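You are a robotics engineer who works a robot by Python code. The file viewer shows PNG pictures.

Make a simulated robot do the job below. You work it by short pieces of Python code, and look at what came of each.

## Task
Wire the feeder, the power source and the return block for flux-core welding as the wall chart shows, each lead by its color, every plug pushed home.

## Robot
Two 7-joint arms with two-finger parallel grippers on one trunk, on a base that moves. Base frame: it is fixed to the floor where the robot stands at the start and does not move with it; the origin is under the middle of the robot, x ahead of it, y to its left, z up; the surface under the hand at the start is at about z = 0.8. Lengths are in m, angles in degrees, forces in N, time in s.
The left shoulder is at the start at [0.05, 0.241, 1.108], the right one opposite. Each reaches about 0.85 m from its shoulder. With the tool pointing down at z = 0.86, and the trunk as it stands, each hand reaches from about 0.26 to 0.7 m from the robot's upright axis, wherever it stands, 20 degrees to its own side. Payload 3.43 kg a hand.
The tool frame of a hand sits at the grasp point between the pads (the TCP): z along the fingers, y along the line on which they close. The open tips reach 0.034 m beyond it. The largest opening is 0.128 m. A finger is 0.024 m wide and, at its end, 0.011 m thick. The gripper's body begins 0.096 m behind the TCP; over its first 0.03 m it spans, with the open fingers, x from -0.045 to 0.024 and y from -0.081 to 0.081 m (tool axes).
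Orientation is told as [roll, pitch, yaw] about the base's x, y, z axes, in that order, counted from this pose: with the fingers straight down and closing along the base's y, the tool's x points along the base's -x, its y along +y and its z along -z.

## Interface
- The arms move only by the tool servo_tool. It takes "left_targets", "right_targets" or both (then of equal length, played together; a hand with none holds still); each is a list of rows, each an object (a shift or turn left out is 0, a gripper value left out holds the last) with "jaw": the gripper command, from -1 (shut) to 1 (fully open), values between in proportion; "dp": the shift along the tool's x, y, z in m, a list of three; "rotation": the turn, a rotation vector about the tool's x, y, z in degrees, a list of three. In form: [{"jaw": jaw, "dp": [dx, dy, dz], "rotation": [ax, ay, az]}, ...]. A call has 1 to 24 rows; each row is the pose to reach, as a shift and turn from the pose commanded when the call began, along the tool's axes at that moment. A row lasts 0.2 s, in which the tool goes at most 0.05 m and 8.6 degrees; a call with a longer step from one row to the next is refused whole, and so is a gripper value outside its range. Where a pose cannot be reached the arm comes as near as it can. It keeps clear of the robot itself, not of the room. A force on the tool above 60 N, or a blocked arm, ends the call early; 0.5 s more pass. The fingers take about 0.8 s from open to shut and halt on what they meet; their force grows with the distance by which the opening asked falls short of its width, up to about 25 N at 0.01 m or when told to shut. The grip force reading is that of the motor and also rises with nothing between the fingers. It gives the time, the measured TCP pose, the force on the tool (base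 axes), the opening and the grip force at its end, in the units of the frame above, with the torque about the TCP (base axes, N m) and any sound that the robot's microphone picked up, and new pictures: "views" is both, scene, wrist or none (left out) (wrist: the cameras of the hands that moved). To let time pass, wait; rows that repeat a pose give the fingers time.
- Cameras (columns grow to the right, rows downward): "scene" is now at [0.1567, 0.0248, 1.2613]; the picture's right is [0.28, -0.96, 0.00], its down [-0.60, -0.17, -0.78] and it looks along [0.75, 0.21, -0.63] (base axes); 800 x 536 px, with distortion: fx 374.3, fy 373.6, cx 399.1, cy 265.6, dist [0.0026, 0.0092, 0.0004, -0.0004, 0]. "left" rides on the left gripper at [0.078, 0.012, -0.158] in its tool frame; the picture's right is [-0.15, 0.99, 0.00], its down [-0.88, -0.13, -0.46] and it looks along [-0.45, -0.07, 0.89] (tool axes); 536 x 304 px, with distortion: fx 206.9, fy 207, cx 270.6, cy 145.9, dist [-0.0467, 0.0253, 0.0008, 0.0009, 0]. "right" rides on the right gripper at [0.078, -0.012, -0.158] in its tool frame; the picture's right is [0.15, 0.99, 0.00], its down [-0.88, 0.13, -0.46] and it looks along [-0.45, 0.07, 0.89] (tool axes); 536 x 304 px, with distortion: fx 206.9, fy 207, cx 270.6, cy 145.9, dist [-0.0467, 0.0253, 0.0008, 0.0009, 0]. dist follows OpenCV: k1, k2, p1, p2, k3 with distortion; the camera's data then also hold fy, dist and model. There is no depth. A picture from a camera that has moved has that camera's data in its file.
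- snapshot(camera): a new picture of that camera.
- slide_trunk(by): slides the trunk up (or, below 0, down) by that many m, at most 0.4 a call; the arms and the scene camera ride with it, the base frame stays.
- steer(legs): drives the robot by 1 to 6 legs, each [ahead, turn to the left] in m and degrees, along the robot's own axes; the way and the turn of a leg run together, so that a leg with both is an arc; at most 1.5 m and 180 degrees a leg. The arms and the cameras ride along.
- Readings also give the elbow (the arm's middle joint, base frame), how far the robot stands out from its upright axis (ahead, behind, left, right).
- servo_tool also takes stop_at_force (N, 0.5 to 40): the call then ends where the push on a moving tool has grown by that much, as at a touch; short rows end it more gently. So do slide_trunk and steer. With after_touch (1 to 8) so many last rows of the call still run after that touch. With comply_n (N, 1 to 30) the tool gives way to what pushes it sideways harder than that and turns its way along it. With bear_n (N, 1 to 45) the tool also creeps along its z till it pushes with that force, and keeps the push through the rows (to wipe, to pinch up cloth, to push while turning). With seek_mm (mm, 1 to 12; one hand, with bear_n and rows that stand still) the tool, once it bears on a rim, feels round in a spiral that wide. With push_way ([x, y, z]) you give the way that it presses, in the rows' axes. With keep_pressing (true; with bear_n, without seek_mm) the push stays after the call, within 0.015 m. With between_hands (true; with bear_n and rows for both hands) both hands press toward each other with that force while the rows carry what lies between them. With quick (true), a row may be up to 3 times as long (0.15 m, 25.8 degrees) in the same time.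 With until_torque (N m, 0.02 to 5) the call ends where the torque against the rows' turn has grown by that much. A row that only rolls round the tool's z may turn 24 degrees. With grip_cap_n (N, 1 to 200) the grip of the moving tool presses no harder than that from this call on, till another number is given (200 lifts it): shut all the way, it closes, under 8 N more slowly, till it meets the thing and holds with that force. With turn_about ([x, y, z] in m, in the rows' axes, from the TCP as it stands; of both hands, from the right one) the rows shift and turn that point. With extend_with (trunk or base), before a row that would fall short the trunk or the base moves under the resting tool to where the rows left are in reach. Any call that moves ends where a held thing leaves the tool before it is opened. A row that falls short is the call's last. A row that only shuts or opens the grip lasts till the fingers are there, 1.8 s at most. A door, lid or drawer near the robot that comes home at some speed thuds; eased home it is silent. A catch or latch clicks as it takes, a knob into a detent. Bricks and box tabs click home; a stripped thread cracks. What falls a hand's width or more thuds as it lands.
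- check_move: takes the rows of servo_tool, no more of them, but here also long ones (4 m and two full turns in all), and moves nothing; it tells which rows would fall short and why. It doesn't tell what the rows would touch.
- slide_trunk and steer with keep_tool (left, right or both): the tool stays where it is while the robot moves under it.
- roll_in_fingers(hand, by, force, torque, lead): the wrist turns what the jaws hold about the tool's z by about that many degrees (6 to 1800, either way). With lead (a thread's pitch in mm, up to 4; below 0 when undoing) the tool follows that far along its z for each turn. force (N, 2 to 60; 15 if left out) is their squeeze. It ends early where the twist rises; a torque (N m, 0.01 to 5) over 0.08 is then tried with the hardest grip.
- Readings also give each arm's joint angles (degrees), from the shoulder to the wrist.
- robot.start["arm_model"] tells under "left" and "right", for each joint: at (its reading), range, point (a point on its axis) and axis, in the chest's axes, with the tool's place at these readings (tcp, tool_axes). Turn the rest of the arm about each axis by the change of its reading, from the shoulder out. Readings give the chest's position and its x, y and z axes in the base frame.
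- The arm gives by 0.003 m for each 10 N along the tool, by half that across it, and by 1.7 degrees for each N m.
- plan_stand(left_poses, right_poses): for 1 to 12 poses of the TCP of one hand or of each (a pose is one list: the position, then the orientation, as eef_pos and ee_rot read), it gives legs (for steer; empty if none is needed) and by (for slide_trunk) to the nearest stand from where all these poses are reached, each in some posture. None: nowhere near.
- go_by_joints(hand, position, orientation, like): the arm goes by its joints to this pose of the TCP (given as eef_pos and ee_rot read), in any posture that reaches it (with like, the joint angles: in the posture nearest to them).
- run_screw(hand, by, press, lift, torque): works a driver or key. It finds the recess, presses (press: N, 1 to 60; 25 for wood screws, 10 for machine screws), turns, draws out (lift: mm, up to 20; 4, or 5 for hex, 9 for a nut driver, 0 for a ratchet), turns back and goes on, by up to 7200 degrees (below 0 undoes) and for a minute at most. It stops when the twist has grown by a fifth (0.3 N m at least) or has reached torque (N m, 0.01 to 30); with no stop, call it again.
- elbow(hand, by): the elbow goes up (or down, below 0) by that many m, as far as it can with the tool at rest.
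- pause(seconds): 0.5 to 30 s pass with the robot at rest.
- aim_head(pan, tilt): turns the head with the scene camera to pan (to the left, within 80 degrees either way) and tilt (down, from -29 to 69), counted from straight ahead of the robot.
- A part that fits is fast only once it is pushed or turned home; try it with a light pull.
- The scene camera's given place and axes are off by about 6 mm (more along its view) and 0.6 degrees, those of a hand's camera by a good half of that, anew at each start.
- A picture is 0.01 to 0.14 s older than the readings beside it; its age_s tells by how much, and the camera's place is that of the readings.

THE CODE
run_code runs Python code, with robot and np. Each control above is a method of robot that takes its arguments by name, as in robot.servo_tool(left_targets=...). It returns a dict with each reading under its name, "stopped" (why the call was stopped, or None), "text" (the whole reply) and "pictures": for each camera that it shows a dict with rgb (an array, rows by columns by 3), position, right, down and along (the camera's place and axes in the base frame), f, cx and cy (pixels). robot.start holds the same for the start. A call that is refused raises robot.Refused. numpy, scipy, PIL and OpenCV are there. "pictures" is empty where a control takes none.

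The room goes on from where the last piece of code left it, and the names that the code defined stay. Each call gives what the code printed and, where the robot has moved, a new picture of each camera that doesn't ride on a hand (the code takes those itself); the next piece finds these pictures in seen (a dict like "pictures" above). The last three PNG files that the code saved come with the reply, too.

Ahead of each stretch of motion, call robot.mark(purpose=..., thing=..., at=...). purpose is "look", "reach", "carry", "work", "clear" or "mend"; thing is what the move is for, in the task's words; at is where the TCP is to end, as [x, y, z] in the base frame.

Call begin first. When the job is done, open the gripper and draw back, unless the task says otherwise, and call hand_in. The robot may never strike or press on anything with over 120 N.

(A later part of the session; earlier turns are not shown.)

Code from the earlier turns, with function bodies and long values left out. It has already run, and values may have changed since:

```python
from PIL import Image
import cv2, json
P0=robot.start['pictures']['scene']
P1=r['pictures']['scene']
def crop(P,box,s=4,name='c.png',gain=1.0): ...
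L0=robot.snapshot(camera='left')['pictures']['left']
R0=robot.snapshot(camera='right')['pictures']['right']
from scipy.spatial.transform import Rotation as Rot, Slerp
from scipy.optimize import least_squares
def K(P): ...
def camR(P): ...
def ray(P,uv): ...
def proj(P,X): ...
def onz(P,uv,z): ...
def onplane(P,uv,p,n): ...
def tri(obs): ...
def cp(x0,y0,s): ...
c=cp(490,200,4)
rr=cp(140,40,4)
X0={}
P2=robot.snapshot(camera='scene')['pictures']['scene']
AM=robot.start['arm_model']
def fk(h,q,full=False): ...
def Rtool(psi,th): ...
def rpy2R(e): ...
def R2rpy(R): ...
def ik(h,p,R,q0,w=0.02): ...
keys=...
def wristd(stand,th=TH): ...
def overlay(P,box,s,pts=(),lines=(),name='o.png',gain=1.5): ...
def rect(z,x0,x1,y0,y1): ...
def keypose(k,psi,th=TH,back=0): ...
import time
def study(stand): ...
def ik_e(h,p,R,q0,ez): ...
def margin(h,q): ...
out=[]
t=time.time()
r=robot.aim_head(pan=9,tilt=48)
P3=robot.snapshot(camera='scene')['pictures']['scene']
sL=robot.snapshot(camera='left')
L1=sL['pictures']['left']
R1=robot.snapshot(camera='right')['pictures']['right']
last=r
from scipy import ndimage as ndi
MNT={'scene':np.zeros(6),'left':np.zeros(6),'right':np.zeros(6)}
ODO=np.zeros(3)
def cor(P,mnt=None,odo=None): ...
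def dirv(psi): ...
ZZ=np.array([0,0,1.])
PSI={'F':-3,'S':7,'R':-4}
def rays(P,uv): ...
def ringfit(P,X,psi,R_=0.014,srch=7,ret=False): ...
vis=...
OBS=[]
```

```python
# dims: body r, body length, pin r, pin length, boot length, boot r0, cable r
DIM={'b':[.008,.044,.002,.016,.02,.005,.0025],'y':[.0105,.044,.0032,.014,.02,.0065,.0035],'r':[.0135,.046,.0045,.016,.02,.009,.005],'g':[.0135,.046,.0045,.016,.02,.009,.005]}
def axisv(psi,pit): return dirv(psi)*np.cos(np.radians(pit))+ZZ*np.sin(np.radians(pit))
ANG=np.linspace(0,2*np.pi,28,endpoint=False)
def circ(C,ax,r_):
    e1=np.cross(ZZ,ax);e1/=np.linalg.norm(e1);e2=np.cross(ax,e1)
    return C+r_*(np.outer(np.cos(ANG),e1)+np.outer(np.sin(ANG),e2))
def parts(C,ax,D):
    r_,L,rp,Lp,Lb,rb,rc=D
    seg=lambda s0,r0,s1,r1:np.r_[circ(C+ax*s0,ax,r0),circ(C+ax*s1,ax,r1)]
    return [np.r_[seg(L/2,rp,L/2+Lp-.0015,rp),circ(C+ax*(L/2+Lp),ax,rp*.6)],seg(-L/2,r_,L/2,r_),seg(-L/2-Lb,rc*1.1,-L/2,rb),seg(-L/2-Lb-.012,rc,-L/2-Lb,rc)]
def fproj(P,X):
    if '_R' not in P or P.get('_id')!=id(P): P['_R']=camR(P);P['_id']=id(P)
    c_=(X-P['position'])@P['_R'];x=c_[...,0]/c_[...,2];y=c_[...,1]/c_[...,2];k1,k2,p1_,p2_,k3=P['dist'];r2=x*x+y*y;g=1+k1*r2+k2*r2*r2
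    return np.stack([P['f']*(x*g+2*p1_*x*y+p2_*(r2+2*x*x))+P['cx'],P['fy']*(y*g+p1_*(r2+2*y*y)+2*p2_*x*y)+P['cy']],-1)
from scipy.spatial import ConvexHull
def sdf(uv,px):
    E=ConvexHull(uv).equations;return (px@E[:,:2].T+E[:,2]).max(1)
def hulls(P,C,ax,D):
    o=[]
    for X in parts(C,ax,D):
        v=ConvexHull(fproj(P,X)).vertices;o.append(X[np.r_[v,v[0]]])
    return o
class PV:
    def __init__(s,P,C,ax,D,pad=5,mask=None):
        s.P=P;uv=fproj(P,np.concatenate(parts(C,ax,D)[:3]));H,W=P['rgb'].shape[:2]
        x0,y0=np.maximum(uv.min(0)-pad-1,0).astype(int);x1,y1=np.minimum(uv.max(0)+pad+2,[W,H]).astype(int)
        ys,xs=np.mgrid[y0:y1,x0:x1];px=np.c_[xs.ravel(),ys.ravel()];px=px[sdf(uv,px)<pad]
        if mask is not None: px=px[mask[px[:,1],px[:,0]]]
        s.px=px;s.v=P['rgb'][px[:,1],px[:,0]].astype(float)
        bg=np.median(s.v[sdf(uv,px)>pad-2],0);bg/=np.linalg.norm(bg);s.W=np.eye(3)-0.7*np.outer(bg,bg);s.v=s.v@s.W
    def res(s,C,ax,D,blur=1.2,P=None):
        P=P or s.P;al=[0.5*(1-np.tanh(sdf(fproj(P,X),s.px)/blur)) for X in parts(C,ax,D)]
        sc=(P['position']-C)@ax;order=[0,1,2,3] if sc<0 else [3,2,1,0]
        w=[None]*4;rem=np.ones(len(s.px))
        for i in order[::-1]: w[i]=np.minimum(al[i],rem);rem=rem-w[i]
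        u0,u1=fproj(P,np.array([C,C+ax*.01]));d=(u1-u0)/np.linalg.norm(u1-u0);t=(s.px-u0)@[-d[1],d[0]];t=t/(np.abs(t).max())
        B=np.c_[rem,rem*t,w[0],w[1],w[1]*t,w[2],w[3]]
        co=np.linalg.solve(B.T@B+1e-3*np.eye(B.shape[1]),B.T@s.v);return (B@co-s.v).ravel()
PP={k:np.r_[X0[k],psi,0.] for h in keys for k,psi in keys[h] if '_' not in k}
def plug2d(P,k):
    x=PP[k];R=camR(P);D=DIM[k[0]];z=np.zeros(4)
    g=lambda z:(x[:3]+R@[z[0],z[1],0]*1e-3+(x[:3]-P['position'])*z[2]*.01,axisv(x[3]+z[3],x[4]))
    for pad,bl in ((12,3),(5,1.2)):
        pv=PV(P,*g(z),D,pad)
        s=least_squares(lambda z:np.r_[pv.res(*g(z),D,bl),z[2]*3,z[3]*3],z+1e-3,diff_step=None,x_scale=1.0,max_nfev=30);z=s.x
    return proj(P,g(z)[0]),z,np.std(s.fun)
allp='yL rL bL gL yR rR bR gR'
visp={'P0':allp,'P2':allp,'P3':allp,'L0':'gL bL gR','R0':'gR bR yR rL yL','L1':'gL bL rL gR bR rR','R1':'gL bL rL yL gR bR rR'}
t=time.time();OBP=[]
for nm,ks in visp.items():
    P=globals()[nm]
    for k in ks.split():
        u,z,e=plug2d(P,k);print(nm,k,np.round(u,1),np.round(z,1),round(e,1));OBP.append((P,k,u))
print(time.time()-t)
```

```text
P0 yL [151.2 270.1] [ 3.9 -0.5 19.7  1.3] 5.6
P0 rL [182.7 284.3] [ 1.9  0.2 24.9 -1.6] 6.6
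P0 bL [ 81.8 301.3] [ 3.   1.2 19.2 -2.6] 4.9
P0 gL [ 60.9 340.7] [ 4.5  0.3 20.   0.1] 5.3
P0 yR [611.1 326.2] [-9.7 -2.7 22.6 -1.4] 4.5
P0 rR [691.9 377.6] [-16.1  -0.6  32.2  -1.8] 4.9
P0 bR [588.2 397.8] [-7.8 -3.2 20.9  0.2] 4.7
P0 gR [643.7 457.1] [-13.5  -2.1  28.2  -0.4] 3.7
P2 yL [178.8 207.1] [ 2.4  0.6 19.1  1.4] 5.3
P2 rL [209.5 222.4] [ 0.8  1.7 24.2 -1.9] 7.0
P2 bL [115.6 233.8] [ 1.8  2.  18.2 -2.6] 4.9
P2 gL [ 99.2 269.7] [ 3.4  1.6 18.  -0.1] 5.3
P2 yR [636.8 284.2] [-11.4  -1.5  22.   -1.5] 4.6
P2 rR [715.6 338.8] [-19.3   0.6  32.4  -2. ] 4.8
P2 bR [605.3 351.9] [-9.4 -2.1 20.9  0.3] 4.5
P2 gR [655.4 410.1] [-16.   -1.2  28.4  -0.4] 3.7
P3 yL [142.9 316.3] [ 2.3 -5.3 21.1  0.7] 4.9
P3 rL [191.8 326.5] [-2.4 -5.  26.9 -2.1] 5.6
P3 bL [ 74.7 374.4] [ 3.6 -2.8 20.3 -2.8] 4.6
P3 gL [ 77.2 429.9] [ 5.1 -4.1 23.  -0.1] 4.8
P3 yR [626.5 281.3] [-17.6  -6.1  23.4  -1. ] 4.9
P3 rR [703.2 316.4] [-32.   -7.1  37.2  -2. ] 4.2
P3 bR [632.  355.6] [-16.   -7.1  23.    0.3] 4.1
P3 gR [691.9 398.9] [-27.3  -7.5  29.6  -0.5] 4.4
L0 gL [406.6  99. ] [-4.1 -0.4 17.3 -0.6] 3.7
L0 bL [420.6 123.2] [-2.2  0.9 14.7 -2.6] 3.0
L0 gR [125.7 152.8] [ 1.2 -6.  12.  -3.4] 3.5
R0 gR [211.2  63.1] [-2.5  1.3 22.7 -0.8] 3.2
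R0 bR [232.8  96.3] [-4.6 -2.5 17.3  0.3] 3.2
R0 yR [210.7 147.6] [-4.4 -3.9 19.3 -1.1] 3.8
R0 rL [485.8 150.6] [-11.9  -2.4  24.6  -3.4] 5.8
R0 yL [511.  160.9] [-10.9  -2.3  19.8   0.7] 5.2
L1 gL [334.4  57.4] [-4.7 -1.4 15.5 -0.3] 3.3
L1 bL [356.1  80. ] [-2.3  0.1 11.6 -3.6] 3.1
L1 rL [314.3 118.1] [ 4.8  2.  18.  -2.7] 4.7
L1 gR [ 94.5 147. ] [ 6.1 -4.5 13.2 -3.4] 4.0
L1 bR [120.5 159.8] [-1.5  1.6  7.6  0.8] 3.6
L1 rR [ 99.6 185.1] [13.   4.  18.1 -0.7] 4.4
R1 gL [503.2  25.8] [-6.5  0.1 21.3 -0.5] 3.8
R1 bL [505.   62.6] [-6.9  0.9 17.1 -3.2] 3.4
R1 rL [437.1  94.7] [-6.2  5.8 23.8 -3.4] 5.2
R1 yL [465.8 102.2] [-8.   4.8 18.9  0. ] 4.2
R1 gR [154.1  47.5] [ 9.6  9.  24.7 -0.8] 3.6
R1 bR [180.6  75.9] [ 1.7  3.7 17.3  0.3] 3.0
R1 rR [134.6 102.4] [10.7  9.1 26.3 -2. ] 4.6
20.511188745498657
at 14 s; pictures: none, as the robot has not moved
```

```python
for k_,s_ in (('b',1.19),('y',1.2),('r',1.27),('g',1.25)): DIM[k_]=list(np.array(DIM[k_])/s_)
XB={k:X0[k].copy() for k in set(k for _,k,_ in OBS+OBP)}
ZT=0.81;ZS=0.855
TOOLOBS=[]  # (P with tool pose, tool point, uv, sigma)
def BA(verbose=True):
    global ODO,ZT,ZS
    ob=[(o[0],o[1],o[2],(o[3] if len(o)>3 else (0.15 if o[0]['cam']=='scene' else 0.3))) for o in OBS]+[(o[0],o[1],o[2],o[3] if len(o)>3 else 0.4) for o in OBP]
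    ks=sorted(set(o[1] for o in ob));cams=['scene','left','right']
    Ps={id(o[0]):o[0] for o in ob}
    grp={i:([ks.index(o[1]) for o in ob if id(o[0])==i],np.array([o[2] for o in ob if id(o[0])==i]),np.array([o[3] for o in ob if id(o[0])==i])) for i in Ps}
    def un(x): return {c_:x[6*i:6*i+6] for i,c_ in enumerate(cams)},x[18:21],x[21],x[22],x[23:].reshape(-1,3)
    def f(x):
        m,od,zt,zs,X=un(x);o=[]
        for i,P in Ps.items():
            ii,uv,sg=grp[i];o.append(((fproj(cor(P,m,od),X[ii])-uv)/sg[:,None]).ravel())
        for P,Xw,uv,sg in TOOLOBS: o.append((fproj(cor(P,m,od),Xw)-uv)/sg)
        o.append(m['scene']/[.005,.005,.009,.008,.008,.008])
        for c_ in cams[1:]: o.append(m[c_]/[.003,.003,.005,.005,.005,.005])
        o.append(od/[.004,.004,.004])
        o.append([(X[i,2]-zs)/.0004 if '_' in k else (X[i,2]-zt-DIM[k[0]][0])/.001 for i,k in enumerate(ks)])
        for tr in (('F_POWER','F_CONTROL','F_SENSE'),('S_CONTROL','S_MINUS','S_PLUS')):
            i,j,k=[ks.index(t_) for t_ in tr];o.append((X[i]+X[k]-2*X[j])/.0003)
        return np.concatenate(o)
    x=np.r_[np.concatenate([MNT[c_] for c_ in cams]),ODO,ZT,ZS,np.concatenate([XB[k] for k in ks])]
    s=least_squares(f,x,loss='soft_l1',f_scale=2,x_scale=1e-3)
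    m,ODO,ZT,ZS,X=un(s.x);MNT.update(m)
    sd=np.sqrt(np.diag(np.linalg.inv(s.jac.T@s.jac)));sm,so,szt,szs,sX=un(sd)
    for i,k in enumerate(ks):
        XB[k]=X[i]
        if verbose: print(k,X[i],np.round(sX[i]*1e3,1))
    for c_ in cams: print(c_,np.round(m[c_][:3]*1e3,1),np.round(np.degrees(m[c_][3:]),2),np.round(sm[c_][:3]*1e3,1))
    for b_,(k0,k1) in {'F':('F_SENSE','F_POWER'),'S':('S_PLUS','S_CONTROL'),'R':('R_WORK','R_SENSE')}.items():
        d=XB[k1]-XB[k0];PSI[b_]=float(np.degrees(np.arctan2(-d[0],d[1])))
    print('odo',ODO,'zt',round(ZT,4),round(szt,4),'zs',round(ZS,4),'rms',np.std(s.fun),PSI)
BA()
```

```text
F_CONTROL [0.6377 0.5496 0.854 ] [1.6 2.1 2.2]
F_POWER [0.6415 0.6489 0.8538] [1.6 2.4 2.3]
F_SENSE [0.634  0.4503 0.8542] [1.6 1.9 2.2]
R_SENSE [ 0.6756 -0.0729  0.8541] [2.  1.8 2.3]
R_WORK [ 0.6679 -0.1722  0.8537] [2.1 2.  2.3]
S_CONTROL [0.6098 0.2767 0.8539] [1.6 1.7 2.2]
S_MINUS [0.6239 0.1682 0.8539] [1.7 1.6 2.2]
S_PLUS [0.638  0.0599 0.8538] [1.8 1.6 2.2]
bL [0.453  0.6751 0.8103] [1.2 2.6 2.4]
bR [ 0.4882 -0.1427  0.8105] [1.5 2.  2.4]
gL [0.375  0.6227 0.8138] [1.  2.4 2.4]
gR [ 0.4208 -0.1939  0.815 ] [1.3 2.1 2.4]
rL [0.5317 0.5355 0.8143] [1.4 2.2 2.4]
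rR [ 0.5574 -0.2818  0.8147] [1.8 2.5 2.5]
yL [0.5519 0.6234 0.8125] [1.5 2.5 2.5]
yR [ 0.6313 -0.1908  0.8129] [2.1 2.2 2.5]
scene [-0.5  3.6 -6.5] [0.12 0.23 0.32] [1.8 1.  0.5]
left [4.  0.2 7.8] [0.13 0.2  0.01] [2.4 2.  0.8]
right [ 3.5  2.2 -1.3] [-0.06  0.05  0.02] [1.7 1.6 1. ]
odo [0.0021 0.001  0.0006] zt 0.8038 0.0024 zs 0.8539 rms 0.6856636855216264 {'F': -2.1572600939490143, 'S': 7.40843797166606, 'R': -4.454363718890187}
at 14 s; pictures: none, as the robot has not moved
```

```python
def pose(r,h): return np.array(r[h+'_eef_pos'],float),rpy2R(r[h+'_ee_rot'])
def fingerlines(p,R,w):
    o=[]
    for s in(-1,1):
        o.append(p+rect(.034,-.012,.012,s*w/2,s*(w/2+.011))@R.T)
        for x in(-.012,.012): o.append(p+np.array([[x,s*w/2,.034],[x,s*w/2,-.06]])@R.T)
    return o
def stack(ims,name,vert=True):
    W=max(i.width for i in ims) if vert else sum(i.width for i in ims);H=sum(i.height for i in ims) if vert else max(i.height for i in ims)
    o=Image.new('RGB',(W,H));t=0
    for i in ims: o.paste(i,(0,t) if vert else (t,0));t+=i.height if vert else i.width
    if name:o.save(name)
    return o
stack([overlay(cor(P),(150,90,400,190),6,lines=fingerlines(*pose(last,h),.128),name=None,gain=1.5) for P,h in((L1,'left'),(R1,'right'))],'a.png')
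overlay(cor(P3),(420,0,760,180),4,lines=fingerlines(*pose(last,'right'),.128),name='b.png',gain=3)
def fit3d(col):
    ks=[col+'L',col+'R'];D0=np.array(DIM[col])
    for k in ks: PP[k][:3]=XB[k]
    pvs=[[PV(cor(P),PP[k][:3],axisv(*PP[k][3:]),D0) for P in(P0,P2,P3)] for k in ks]
    def un(z): return [PP[k]+z[5*i:5*i+5]*[1e-3,1e-3,1e-3,1,1] for i,k in enumerate(ks)],D0+z[10:]*1e-3
    def f(z):
        xs,D=un(z);return np.concatenate([pv.res(x[:3],axisv(*x[3:]),D) for x,pl in zip(xs,pvs) for pv in pl]+[z*1.0])
    s=least_squares(f,np.full(17,1e-2),max_nfev=15);xs,D=un(s.x)
    for k,x in zip(ks,xs): PP[k]=x;print(k,x)
    DIM[col]=list(D);print(np.round(D*1e3,1))
t=time.time()
for col in 'byrg': fit3d(col)
print(time.time()-t)
def pview(P,x,D,w=35,s=6,gain=1.6,extra=[],pts=[]):
    u=proj(P,x[:3]).astype(int);return overlay(P,(u[0]-w,u[1]-w*2//3,u[0]+w,u[1]+w*2//3),s,pts=pts,lines=hulls(P,x[:3],axisv(*x[3:]),D)+extra,name=None,gain=gain)
stack([stack([pview(cor(P3),PP[col+s_],DIM[col]) for s_ in 'LR'],None,False) for col in 'yrbg'],'c.png')
```

```text
bL [ 0.4531  0.6745  0.81   93.7783  2.0328]
bR [  0.4881  -0.1423   0.8109 -89.3673   2.2894]
[ 6.5 37.8  2.4 13.9 15.4  6.5  2.6]
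yL [ 0.5525  0.6232  0.8122 98.6506  3.3244]
yR [  0.6314  -0.1904   0.8133 -89.006    4.3623]
[ 8.5 36.8  3.2 13.4 15.3  8.2  3.5]
rL [ 0.5324  0.536   0.814  94.6042  3.3432]
rR [  0.5567  -0.281    0.8158 -91.8786   4.2299]
[10.4 36.7  3.9 14.3 15.   9.8  4. ]
gL [ 0.3752  0.6229  0.8136 94.2221  2.1805]
gR [  0.4212  -0.1939   0.8152 -87.5641   2.5414]
[10.4 37.3  3.9 15.1 15.6  9.6  4.3]
10.474589824676514
at 14 s; pictures: a.png, b.png, c.png
```

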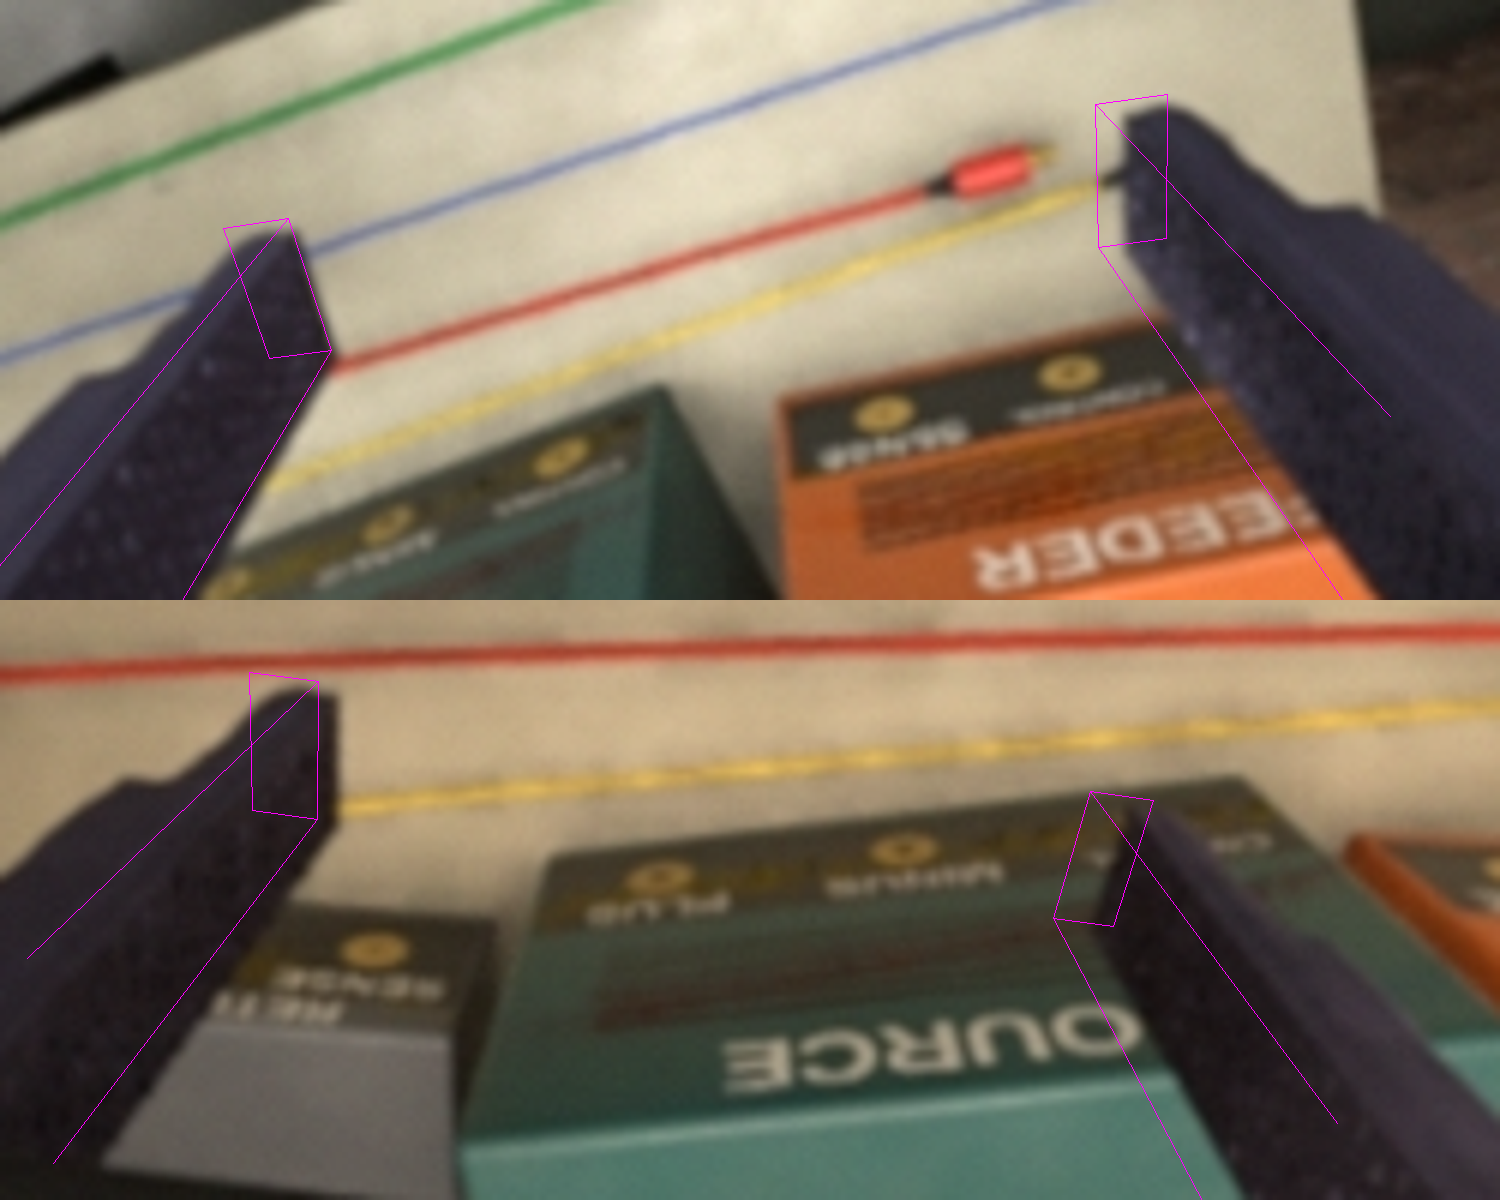

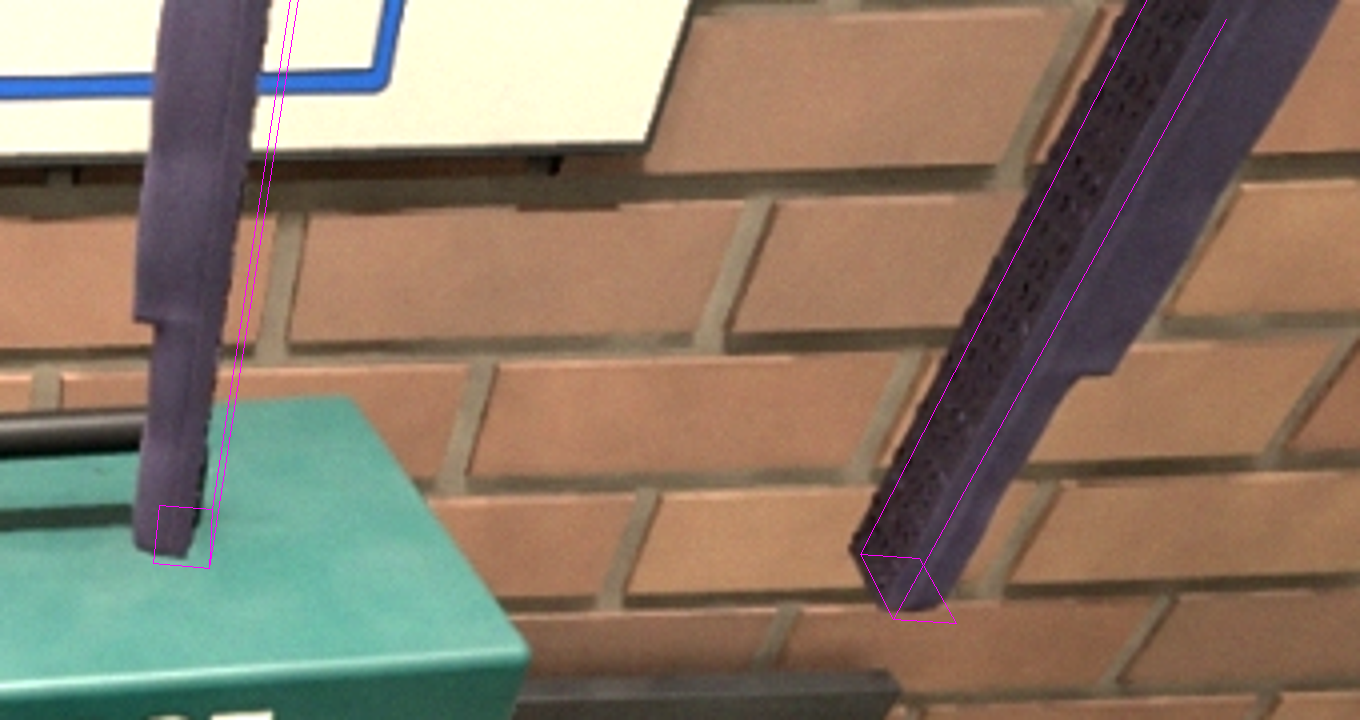

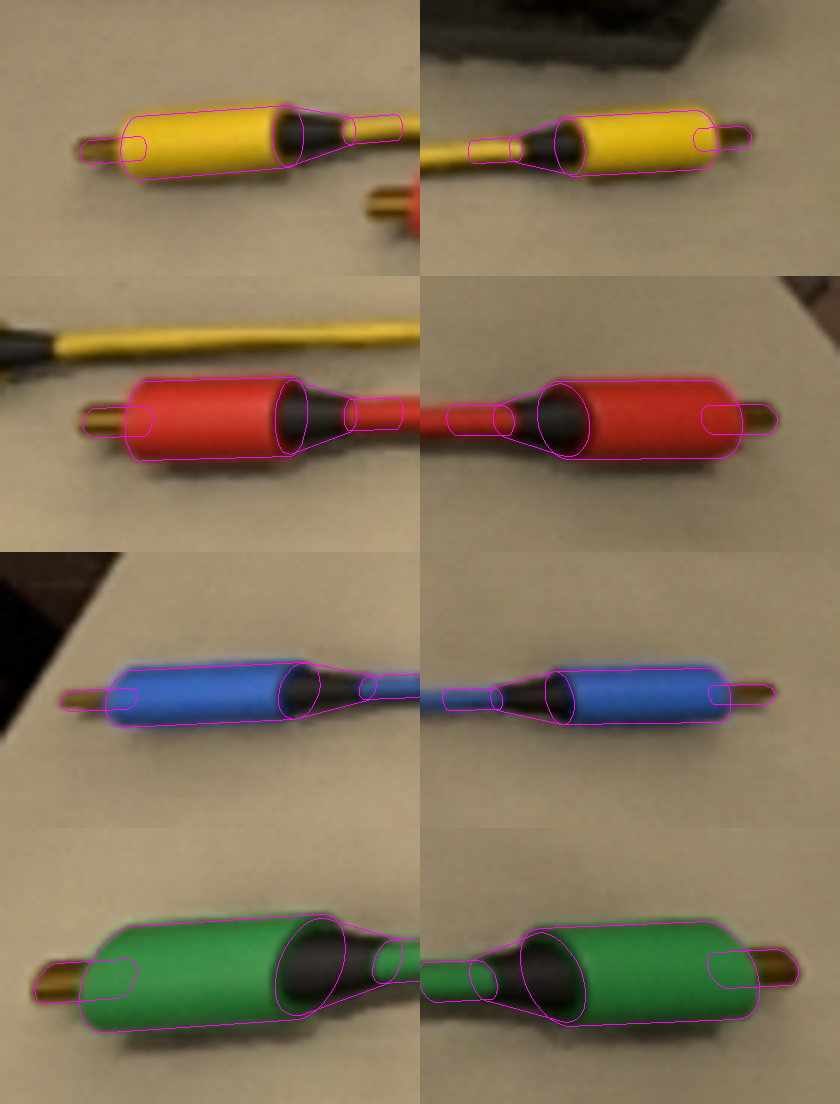

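```python
f6=cp(150,90,6);f4=cp(420,0,4);f0=cp(480,0,4)
def tipw(r,h,s): p,R=pose(r,h);return p+R@[0,s*.065,.033]
TOOLOBS[:]=[(L1,tipw(last,'left',-1),f6(313,293),.6),(L1,tipw(last,'left',1),f6(1127,183),.6),(R1,tipw(last,'right',-1),f6(339,161),.6),(R1,tipw(last,'right',1),f6(1112,264),.6),
(P3,tipw(last,'right',1),f4(192,534),1.5),(P3,tipw(last,'right',-1),f4(870,580),1.5),(P0,tipw(robot.start,'right',-1),f0(860,971),1.5)]
BA()
for k in PP: PP[k][:3]=XB[k]
CMD={h:pose(last,h) for h in('left','right')}
def jaw(w): return float(np.clip(w/0.128*2-1,-1,1))
from scipy.interpolate import PchipInterpolator,CubicSpline
def path(start,wps,n=None,v=0.04,w=7.5):
    # smooth way through waypoints [(p,R),..]; returns n poses
    ps=np.array([start[0]]+[x[0] for x in wps]);Rs=Rot.from_matrix([start[1]]+[x[1] for x in wps])
    d=np.maximum(np.linalg.norm(np.diff(ps,axis=0),axis=1)/v,np.degrees((Rs[:-1].inv()*Rs[1:]).magnitude())/w)+1e-3
    s=np.r_[0,np.cumsum(d)];ip=PchipInterpolator(s,ps);sl=Slerp(s,Rs)
    n=n or max(1,int(np.ceil(s[-1]-0.01)));u=np.minimum(np.linspace(0,s[-1],n+1)[1:],s[-1])
    return [(p,R) for p,R in zip(ip(u),sl(u).as_matrix())]
def rows(h,poses,jw=None):
    p0,R0_=CMD[h];o=[]
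    for i,(p,R) in enumerate(poses):
        d={'dp':[float(x) for x in R0_.T@(p-p0)],'rotation':[float(x) for x in Rot.from_matrix(R0_.T@R).as_rotvec(degrees=True)]}
        j=jw[min(i,len(jw)-1)] if isinstance(jw,list) else jw
        if j is not None: d['jaw']=j
        o.append(d)
    return o
def grasp_pose(k,up=0.0,th=20,clr=0.0015,s=-0.003,x=None):
    # lowest finger corner clr over the table; pad chord centred s along the plug from its middle
    x=PP[k] if x is None else x;R=Rtool(x[3],th);a_=dirv(x[3]);t=np.radians(th)
    hh=x[2]-ZT-clr;front=min(hh/np.tan(t),(.024+hh*np.sin(t))/np.cos(t)-2*hh*np.tan(t));rear=hh*np.tan(t)
    corner=x[:3]+a_*(s-(front-rear)/2);corner[2]=ZT+clr
    return corner-R@[.012,0,.034]+ZZ*up,R
hovL=grasp_pose('bL',0.05);hovR=grasp_pose('yR',0.05)
print(hovL[0],R2rpy(hovL[1]),hovR[0],R2rpy(hovR[1]))
pr=path(CMD['right'],[(np.array([0.53,-0.15,1.02]),Rtool(-65,15)),hovR])
print(len(pr),robot.check_move(right_targets=rows('right',pr))['text'])
pl=path(CMD['left'],[hovL]);print(len(pl),robot.check_move(left_targets=rows('left',pl)))
Q3=cor(P3)
for nm,uv,k in [('Str',(551,165),'S_PLUS'),('Stl',(300,180),'S_PLUS'),('Ftr',(262,180),'F_SENSE'),('Ftl',(38,172),'F_SENSE'),('Rtr',(667,220),'R_WORK'),('Rtl',(541,212),'R_WORK')]: print(nm,onplane(Q3,uv,XB[k],dirv(PSI[k[0]])))
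```

```text
F_CONTROL [0.6376 0.5462 0.853 ] [0.8 0.8 1.3]
F_POWER [0.6414 0.6455 0.8527] [0.9 1.1 1.4]
F_SENSE [0.6339 0.4468 0.8532] [0.8 0.7 1.3]
R_SENSE [ 0.6753 -0.0767  0.8531] [1.  0.8 1.3]
R_WORK [ 0.6675 -0.1761  0.8528] [1.1 1.  1.3]
S_CONTROL [0.6096 0.2731 0.8529] [0.8 0.5 1.3]
S_MINUS [0.6237 0.1645 0.8528] [0.8 0.5 1.3]
S_PLUS [0.6377 0.0561 0.8528] [0.9 0.6 1.3]
bL [0.4527 0.6716 0.8094] [0.8 1.4 1.6]
bR [ 0.4878 -0.1466  0.8096] [0.9 1.  1.5]
gL [0.3747 0.6194 0.8128] [0.6 1.3 1.5]
gR [ 0.4205 -0.1979  0.814 ] [0.7 1.1 1.5]
rL [0.5315 0.5321 0.8133] [0.9 1.1 1.5]
rR [ 0.557  -0.2857  0.8137] [1.1 1.4 1.6]
yL [0.5515 0.6199 0.8117] [1.  1.4 1.6]
yR [ 0.6308 -0.1946  0.8119] [1.4 1.2 1.6]
scene [ 3.2  4.2 -6.3] [0.09 0.23 0.33] [0.8 0.6 0.5]
left [ 1.7 -0.8  9.2] [-0.    0.13  0.03] [0.6 0.6 0.7]
right [-1.5  1.3 -0.4] [-0.09  0.14  0.05] [0.6 0.6 0.7]
odo [0.0009 0.0009 0.0006] zt 0.8031 0.0014 zs 0.8529 rms 0.7327082241998077 {'F': -2.169605936835233, 'S': 7.3836349679276365, 'R': -4.502994760423429}
[0.4533 0.6625 0.8906] [  0.     -20.      93.7783] [ 0.6306 -0.1825  0.8906] [ -0.    -20.    -89.006]
12 every row is in reach
14 {'stopped': None, 'text': 'every row is in reach', 'every row is in reach': '', 'pictures': {}}
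Str [0.6448 0.0012 1.0379]
Stl [0.6024 0.3289 1.0421]
Ftr [0.6317 0.3899 1.0212]
Ftl [0.6433 0.6955 1.0233]
Rtr [ 0.664  -0.2205  0.9256]
Rtl [ 0.6794 -0.0247  0.9282]
at 14 s; pictures: scene
```

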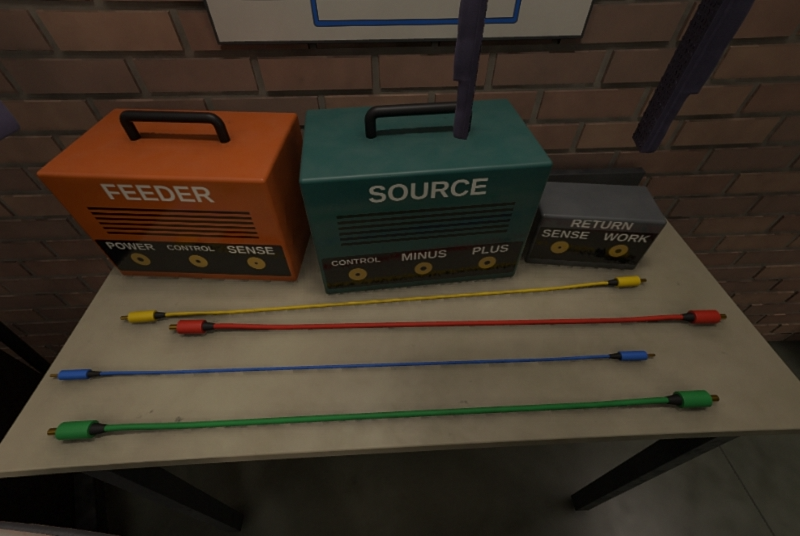

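```python
def boxpts(x0,x1,y0,y1,z0,z1,n=(4,15,4)):
    return np.stack(np.meshgrid(np.linspace(x0,x1,n[0]),np.linspace(y0,y1,n[1]),np.linspace(z0,z1,n[2])),-1).reshape(-1,3)
def gpts(h,w):
    cy=.012 if h=='left' else -.012
    return {'body':boxpts(-.045,.024,-.068,.068,-.15,-.096,(6,35,4)),'wrist':boxpts(-.045,.045,-.045,.045,-.28,-.15),'cam':boxpts(.055,.11,cy-.027,cy+.027,-.2,-.15),
    'fing':np.concatenate([np.r_[boxpts(-.012,.012,s*w/2,s*(w/2+.011),-.015,.034,(2,2,8)),boxpts(-.014,.014,s*w/2,s*(w/2+.02),-.096,-.015,(2,2,12))] for s in(-1,1)])}
BOX={'F':('F_CONTROL',.16,.2,1.023),'S':('S_MINUS',.17,.2,1.043),'R':(None,.1,.15,0.925)}
def clear(h,p,R,w):
    o={}
    for g,X in gpts(h,w).items():
        X=p+X@R.T;best=(9,'')
        for b_,(k,hw,dp,top) in BOX.items():
            c_=XB[k] if k else (XB['R_WORK']+XB['R_SENSE'])/2;n=dirv(PSI[b_]);d=X-c_
            q=np.c_[np.abs(d@n-dp/2)-dp/2,np.abs(d@np.cross(ZZ,n))-hw,X[:,2]-top]
            best=min(best,(float(np.round((np.linalg.norm(np.maximum(q,0),axis=1)+np.minimum(q.max(1),0)).min(),4)),b_))
        o[g]=best
    return o
def grasp_pose(k,up=0.0,th=20,clr=0.0015,s=-0.003,x=None,roll=0,dyaw=0,w=0.03):
    x=(PP[k] if x is None else x);R=Rtool(x[3]+dyaw,th);a_=dirv(x[3]+dyaw);t=np.radians(th)
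    clr=clr+(w/2+.007)*abs(np.sin(np.radians(roll)))
    hh=x[2]-ZT-clr;rear=hh*np.tan(t);front=min(hh/np.tan(t),.024/np.cos(t)-rear)
    corner=x[:3]+a_*(s-(front-rear)/2);corner[2]=ZT+clr
    p=corner-R@[.012,0,.034];Q=Rot.from_rotvec(a_*np.radians(roll)).as_matrix()
    return x[:3]+Q@(p-x[:3])+ZZ*up,Q@R
for th,roll,dy in [(20,0,0),(15,0,0),(17,6,0),(17,-6,0),(17,6,8),(17,7,10),(20,6,12),(15,5,5)]:
    p,R=grasp_pose('yR',0,th,roll=roll,dyaw=dy);print(th,roll,dy,clear('right',p,R,.032),R.T@(PP['yR'][:3]-p))
o=np.array(last['chest position']);Rb=np.array(last['chest axes']).T
hovL=grasp_pose('bL',0.08)
q,e=ik_e('left',Rb.T@(hovL[0]-o),Rb.T@hovL[1],np.array([65,76,-86,98,-117,81,-59.]),-0.02);print(q,e);qL=q
q0=np.array(last['left_joint angles'])
for u in np.linspace(0,1,9):
    p,R,pts=fk('left',q0+(q-q0)*u,True);print(Rb@p+o,np.round(R2rpy(Rb@R)),Rb@pts[3]+o)
print(tri([(cor(P0),c(660,247)),(Q3,(667,220)),(cor(R0),rr(183,577))]),tri([(cor(P0),c(115,150)),(Q3,(541,211)),(cor(R1),(225,162))]))
```

```text
20 0 0 {'body': (-0.0024, 'R'), 'wrist': (0.0412, 'R'), 'cam': (0.0071, 'S'), 'fing': (-0.0003, 'R')} [-0.0016 -0.      0.0311]
15 0 0 {'body': (0.0021, 'R'), 'wrist': (0.0488, 'R'), 'cam': (0.0218, 'S'), 'fing': (-0.0006, 'R')} [-0.0029 -0.      0.0304]
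17 6 0 {'body': (0.0076, 'R'), 'wrist': (0.0546, 'R'), 'cam': (0.029, 'S'), 'fing': (0.0046, 'R')} [ 0.0005 -0.      0.0322]
17 -6 0 {'body': (-0.005, 'R'), 'wrist': (0.0426, 'R'), 'cam': (0.0177, 'S'), 'fing': (-0.0099, 'R')} [0.0005 0.     0.0322]
17 6 8 {'body': (0.0088, 'R'), 'wrist': (0.0602, 'R'), 'cam': (0.051, 'S'), 'fing': (0.0053, 'R')} [0.0005 0.     0.0322]
17 7 10 {'body': (0.0105, 'R'), 'wrist': (0.0642, 'R'), 'cam': (0.0595, 'S'), 'fing': (0.0061, 'R')} [ 0.0011 -0.      0.0324]
20 6 12 {'body': (0.0066, 'R'), 'wrist': (0.0613, 'R'), 'cam': (0.0592, 'S'), 'fing': (0.0058, 'R')} [0.0018 0.     0.0323]
15 5 5 {'body': (0.0084, 'R'), 'wrist': (0.0582, 'R'), 'cam': (0.0419, 'S'), 'fing': (0.004, 'R')} [-0.0014  0.      0.032 ]
[ 170.5216   93.4459 -175.5507  119.2583 -110.6643  100.32    -50.0694] 5.906583339381873e-12
[0.3587 0.4376 1.2727] [ 0.  0. -8.] [0.1855 0.6578 1.4   ]
[0.3744 0.5378 1.2566] [-2. -5. 21.] [0.1239 0.69   1.3659]
[0.3707 0.6219 1.21  ] [-7. -3. 46.] [0.0847 0.7169 1.3117]
[0.3686 0.669  1.1381] [-8.  3. 63.] [0.0724 0.7362 1.25  ]
[0.3786 0.6775 1.0611] [-5.  8. 74.] [0.0855 0.7474 1.1942]
[0.3983 0.6621 0.9967] [-0.  8. 81.] [0.1166 0.7515 1.1547]
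[0.4204 0.6441 0.9524] [ 3.  2. 85.] [0.1546 0.751  1.137 ]
[0.44   0.6414 0.9278] [ 4. -8. 88.] [0.188  0.7488 1.1403]
[0.4533 0.6626 0.9206] [  0. -20.  94.] [0.2078 0.7472 1.1586]
(array([ 0.6657, -0.2221,  0.9234]), [array([ 0.6, -0.2]), array([-0.2,  0.3]), array([0.2, 0.1])]) (array([ 0.6793, -0.0275,  0.9244]), [array([-0.5, -1.6]), array([1.1, 2.8]), array([0.2, 0.9])])
at 14 s; pictures: none, as the robot has not moved
```

```python
hovL=grasp_pose('bL',0.07)
q,e=ik_e('left',Rb.T@(hovL[0]-o),Rb.T@hovL[1],np.array([10,72,-28,119,-129,99,-55.]),-0.06);print(q,e)
for u in np.linspace(0,1,7):
    p,R,pts=fk('left',q0+(q-q0)*u,True);print(Rb@p+o,np.round(R2rpy(Rb@R)),Rb@pts[3]+o)
def brief(r,hs=('left','right')):
    print('t',r['clock'],'stopped',r['stopped'],'chest',r['chest position'])
    for h in hs:
        p,R=pose(r,h);print(h,p,r[h+'_ee_rot'],'err',np.round((p-CMD[h][0])*1e3,1),np.round(Rot.from_matrix(R@CMD[h][1].T).as_rotvec(degrees=True),1),'F',r[h+'_ft_force'],'M',r[h+'_moment'],'w',r[h+'_width'],r[h+'_gripper_force'],'q',r[h+'_joint angles'])
    ex={k:v for k,v in r.items() if k not in robot.start}
    if ex: print(ex)
def snap(cam):
    P=robot.snapshot(camera=cam)['pictures'][cam];P['cam']=cam
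    P['rgb']=np.mean([P['rgb']]+[robot.snapshot(camera=cam)['pictures'][cam]['rgb'] for _ in range(1)],0).round().astype(np.uint8)
    if cam!='scene': P['tool']=pose(last,cam);P['w']=last[cam+'_width']
    return P
def go(L=None,R=None,jl=None,jr=None,**kw):
    global last
    a_={}
    if L: a_['left_targets']=rows('left',L,jl)
    if R: a_['right_targets']=rows('right',R,jr)
    last=robot.servo_tool(**a_,**kw)
    for h,X in(('left',L),('right',R)):
        if X: CMD[h]=X[-1]
    brief(last,[h for h,X in(('left',L),('right',R)) if X])
    for h,X in(('left',L),('right',R)):
        if X and (last['stopped'] or np.linalg.norm(pose(last,h)[0]-CMD[h][0])>0.004): CMD[h]=pose(last,h)
    return last
assert margin('left',q)>3
robot.mark(purpose='reach',thing='blue lead, left plug',at=list(hovL[0]))
last=robot.go_by_joints(hand='left',position=list(hovL[0]),orientation=list(R2rpy(hovL[1])),like=list(q));CMD['left']=hovL;brief(last)
gy=dict(th=17,roll=6,dyaw=4)
hovR=grasp_pose('yR',0.05,**gy)
pr=path(CMD['right'],[(np.array([0.53,-0.15,1.02]),Rtool(-65,15)),hovR])
print(min(min(clear('right',p,R,.08 if i<8 else .032).values()) for i,(p,R) in enumerate(pr)))
robot.mark(purpose='reach',thing='yellow lead, right plug',at=list(hovR[0]))
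go(R=pr,jr=jaw(.03))
L2=snap('left');R2=snap('right');P4=snap('scene')
crop(L2,(0,0,536,304),2.5,'l.png',1.2);crop(R2,(0,0,536,304),2.5,'r.png',1.2)
```

```text
[  -5.402    78.9336    3.2255  118.9967 -116.5919  105.878   -52.8559] 6.561316222237739e-09
[0.3587 0.4376 1.2727] [ 0.  0. -8.] [0.1855 0.6578 1.4   ]
[0.4054 0.499  1.2308] [ 1. -2. 13.] [0.1967 0.6893 1.3616]
[0.4378 0.5559 1.1764] [ 3. -5. 32.] [0.2051 0.7147 1.318 ]
[0.4567 0.6036 1.113 ] [ 4. -8. 50.] [0.2102 0.7331 1.2706]
[0.4637 0.6386 1.0448] [  5. -11.  66.] [0.2119 0.7441 1.2206]
[0.4616 0.6586 0.9761] [  4. -16.  81.] [0.2101 0.7473 1.1694]
[0.4533 0.6626 0.9106] [  0. -20.  94.] [0.2047 0.7425 1.1186]
t 16.4 stopped None chest [0.063, 0.2118, 1.179]
left [0.4528 0.6632 0.9105] [-0.2, -19.8, 94.1] err [-0.5  0.7 -0.1] [-0.2 -0.2  0.3] F [0.0, -0.3, -0.9] M [0.02, -0.02, 0.0] w 0.1281 0.0 q [-6.0, 81.1, 2.4, 119.1, -115.0, 103.7, -51.4]
right [0.4828 0.0842 1.1998] [-0.1, 0.0, -8.3] err [ 0.   0.2 -0.2] [0. 0. 0.] F [0.4, 0.1, -0.2] M [-0.03, 0.01, 0.01] w 0.1281 0.1 q [113.2, 17.0, -74.2, 79.4, -70.4, 115.1, -110.0]
(0.0049, 'R')
t 19.7 stopped None chest [0.063, 0.2117, 1.1784]
right [ 0.6269 -0.1834  0.8934] [6.3, -16.7, -86.7] err [0.1 2.6 0.7] [ 0.2 -0.   0.1] F [0.8, -0.8, -0.4] M [-0.01, 0.03, 0.02] w 0.0302 0.0 q [94.5, 32.5, -110.5, 67.5, -97.8, 75.8, -64.9]
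{"right joints allow a turn about the tool's z of": [240.0, -100.0]}
at 20 s; pictures: scene, l.png, r.png
```

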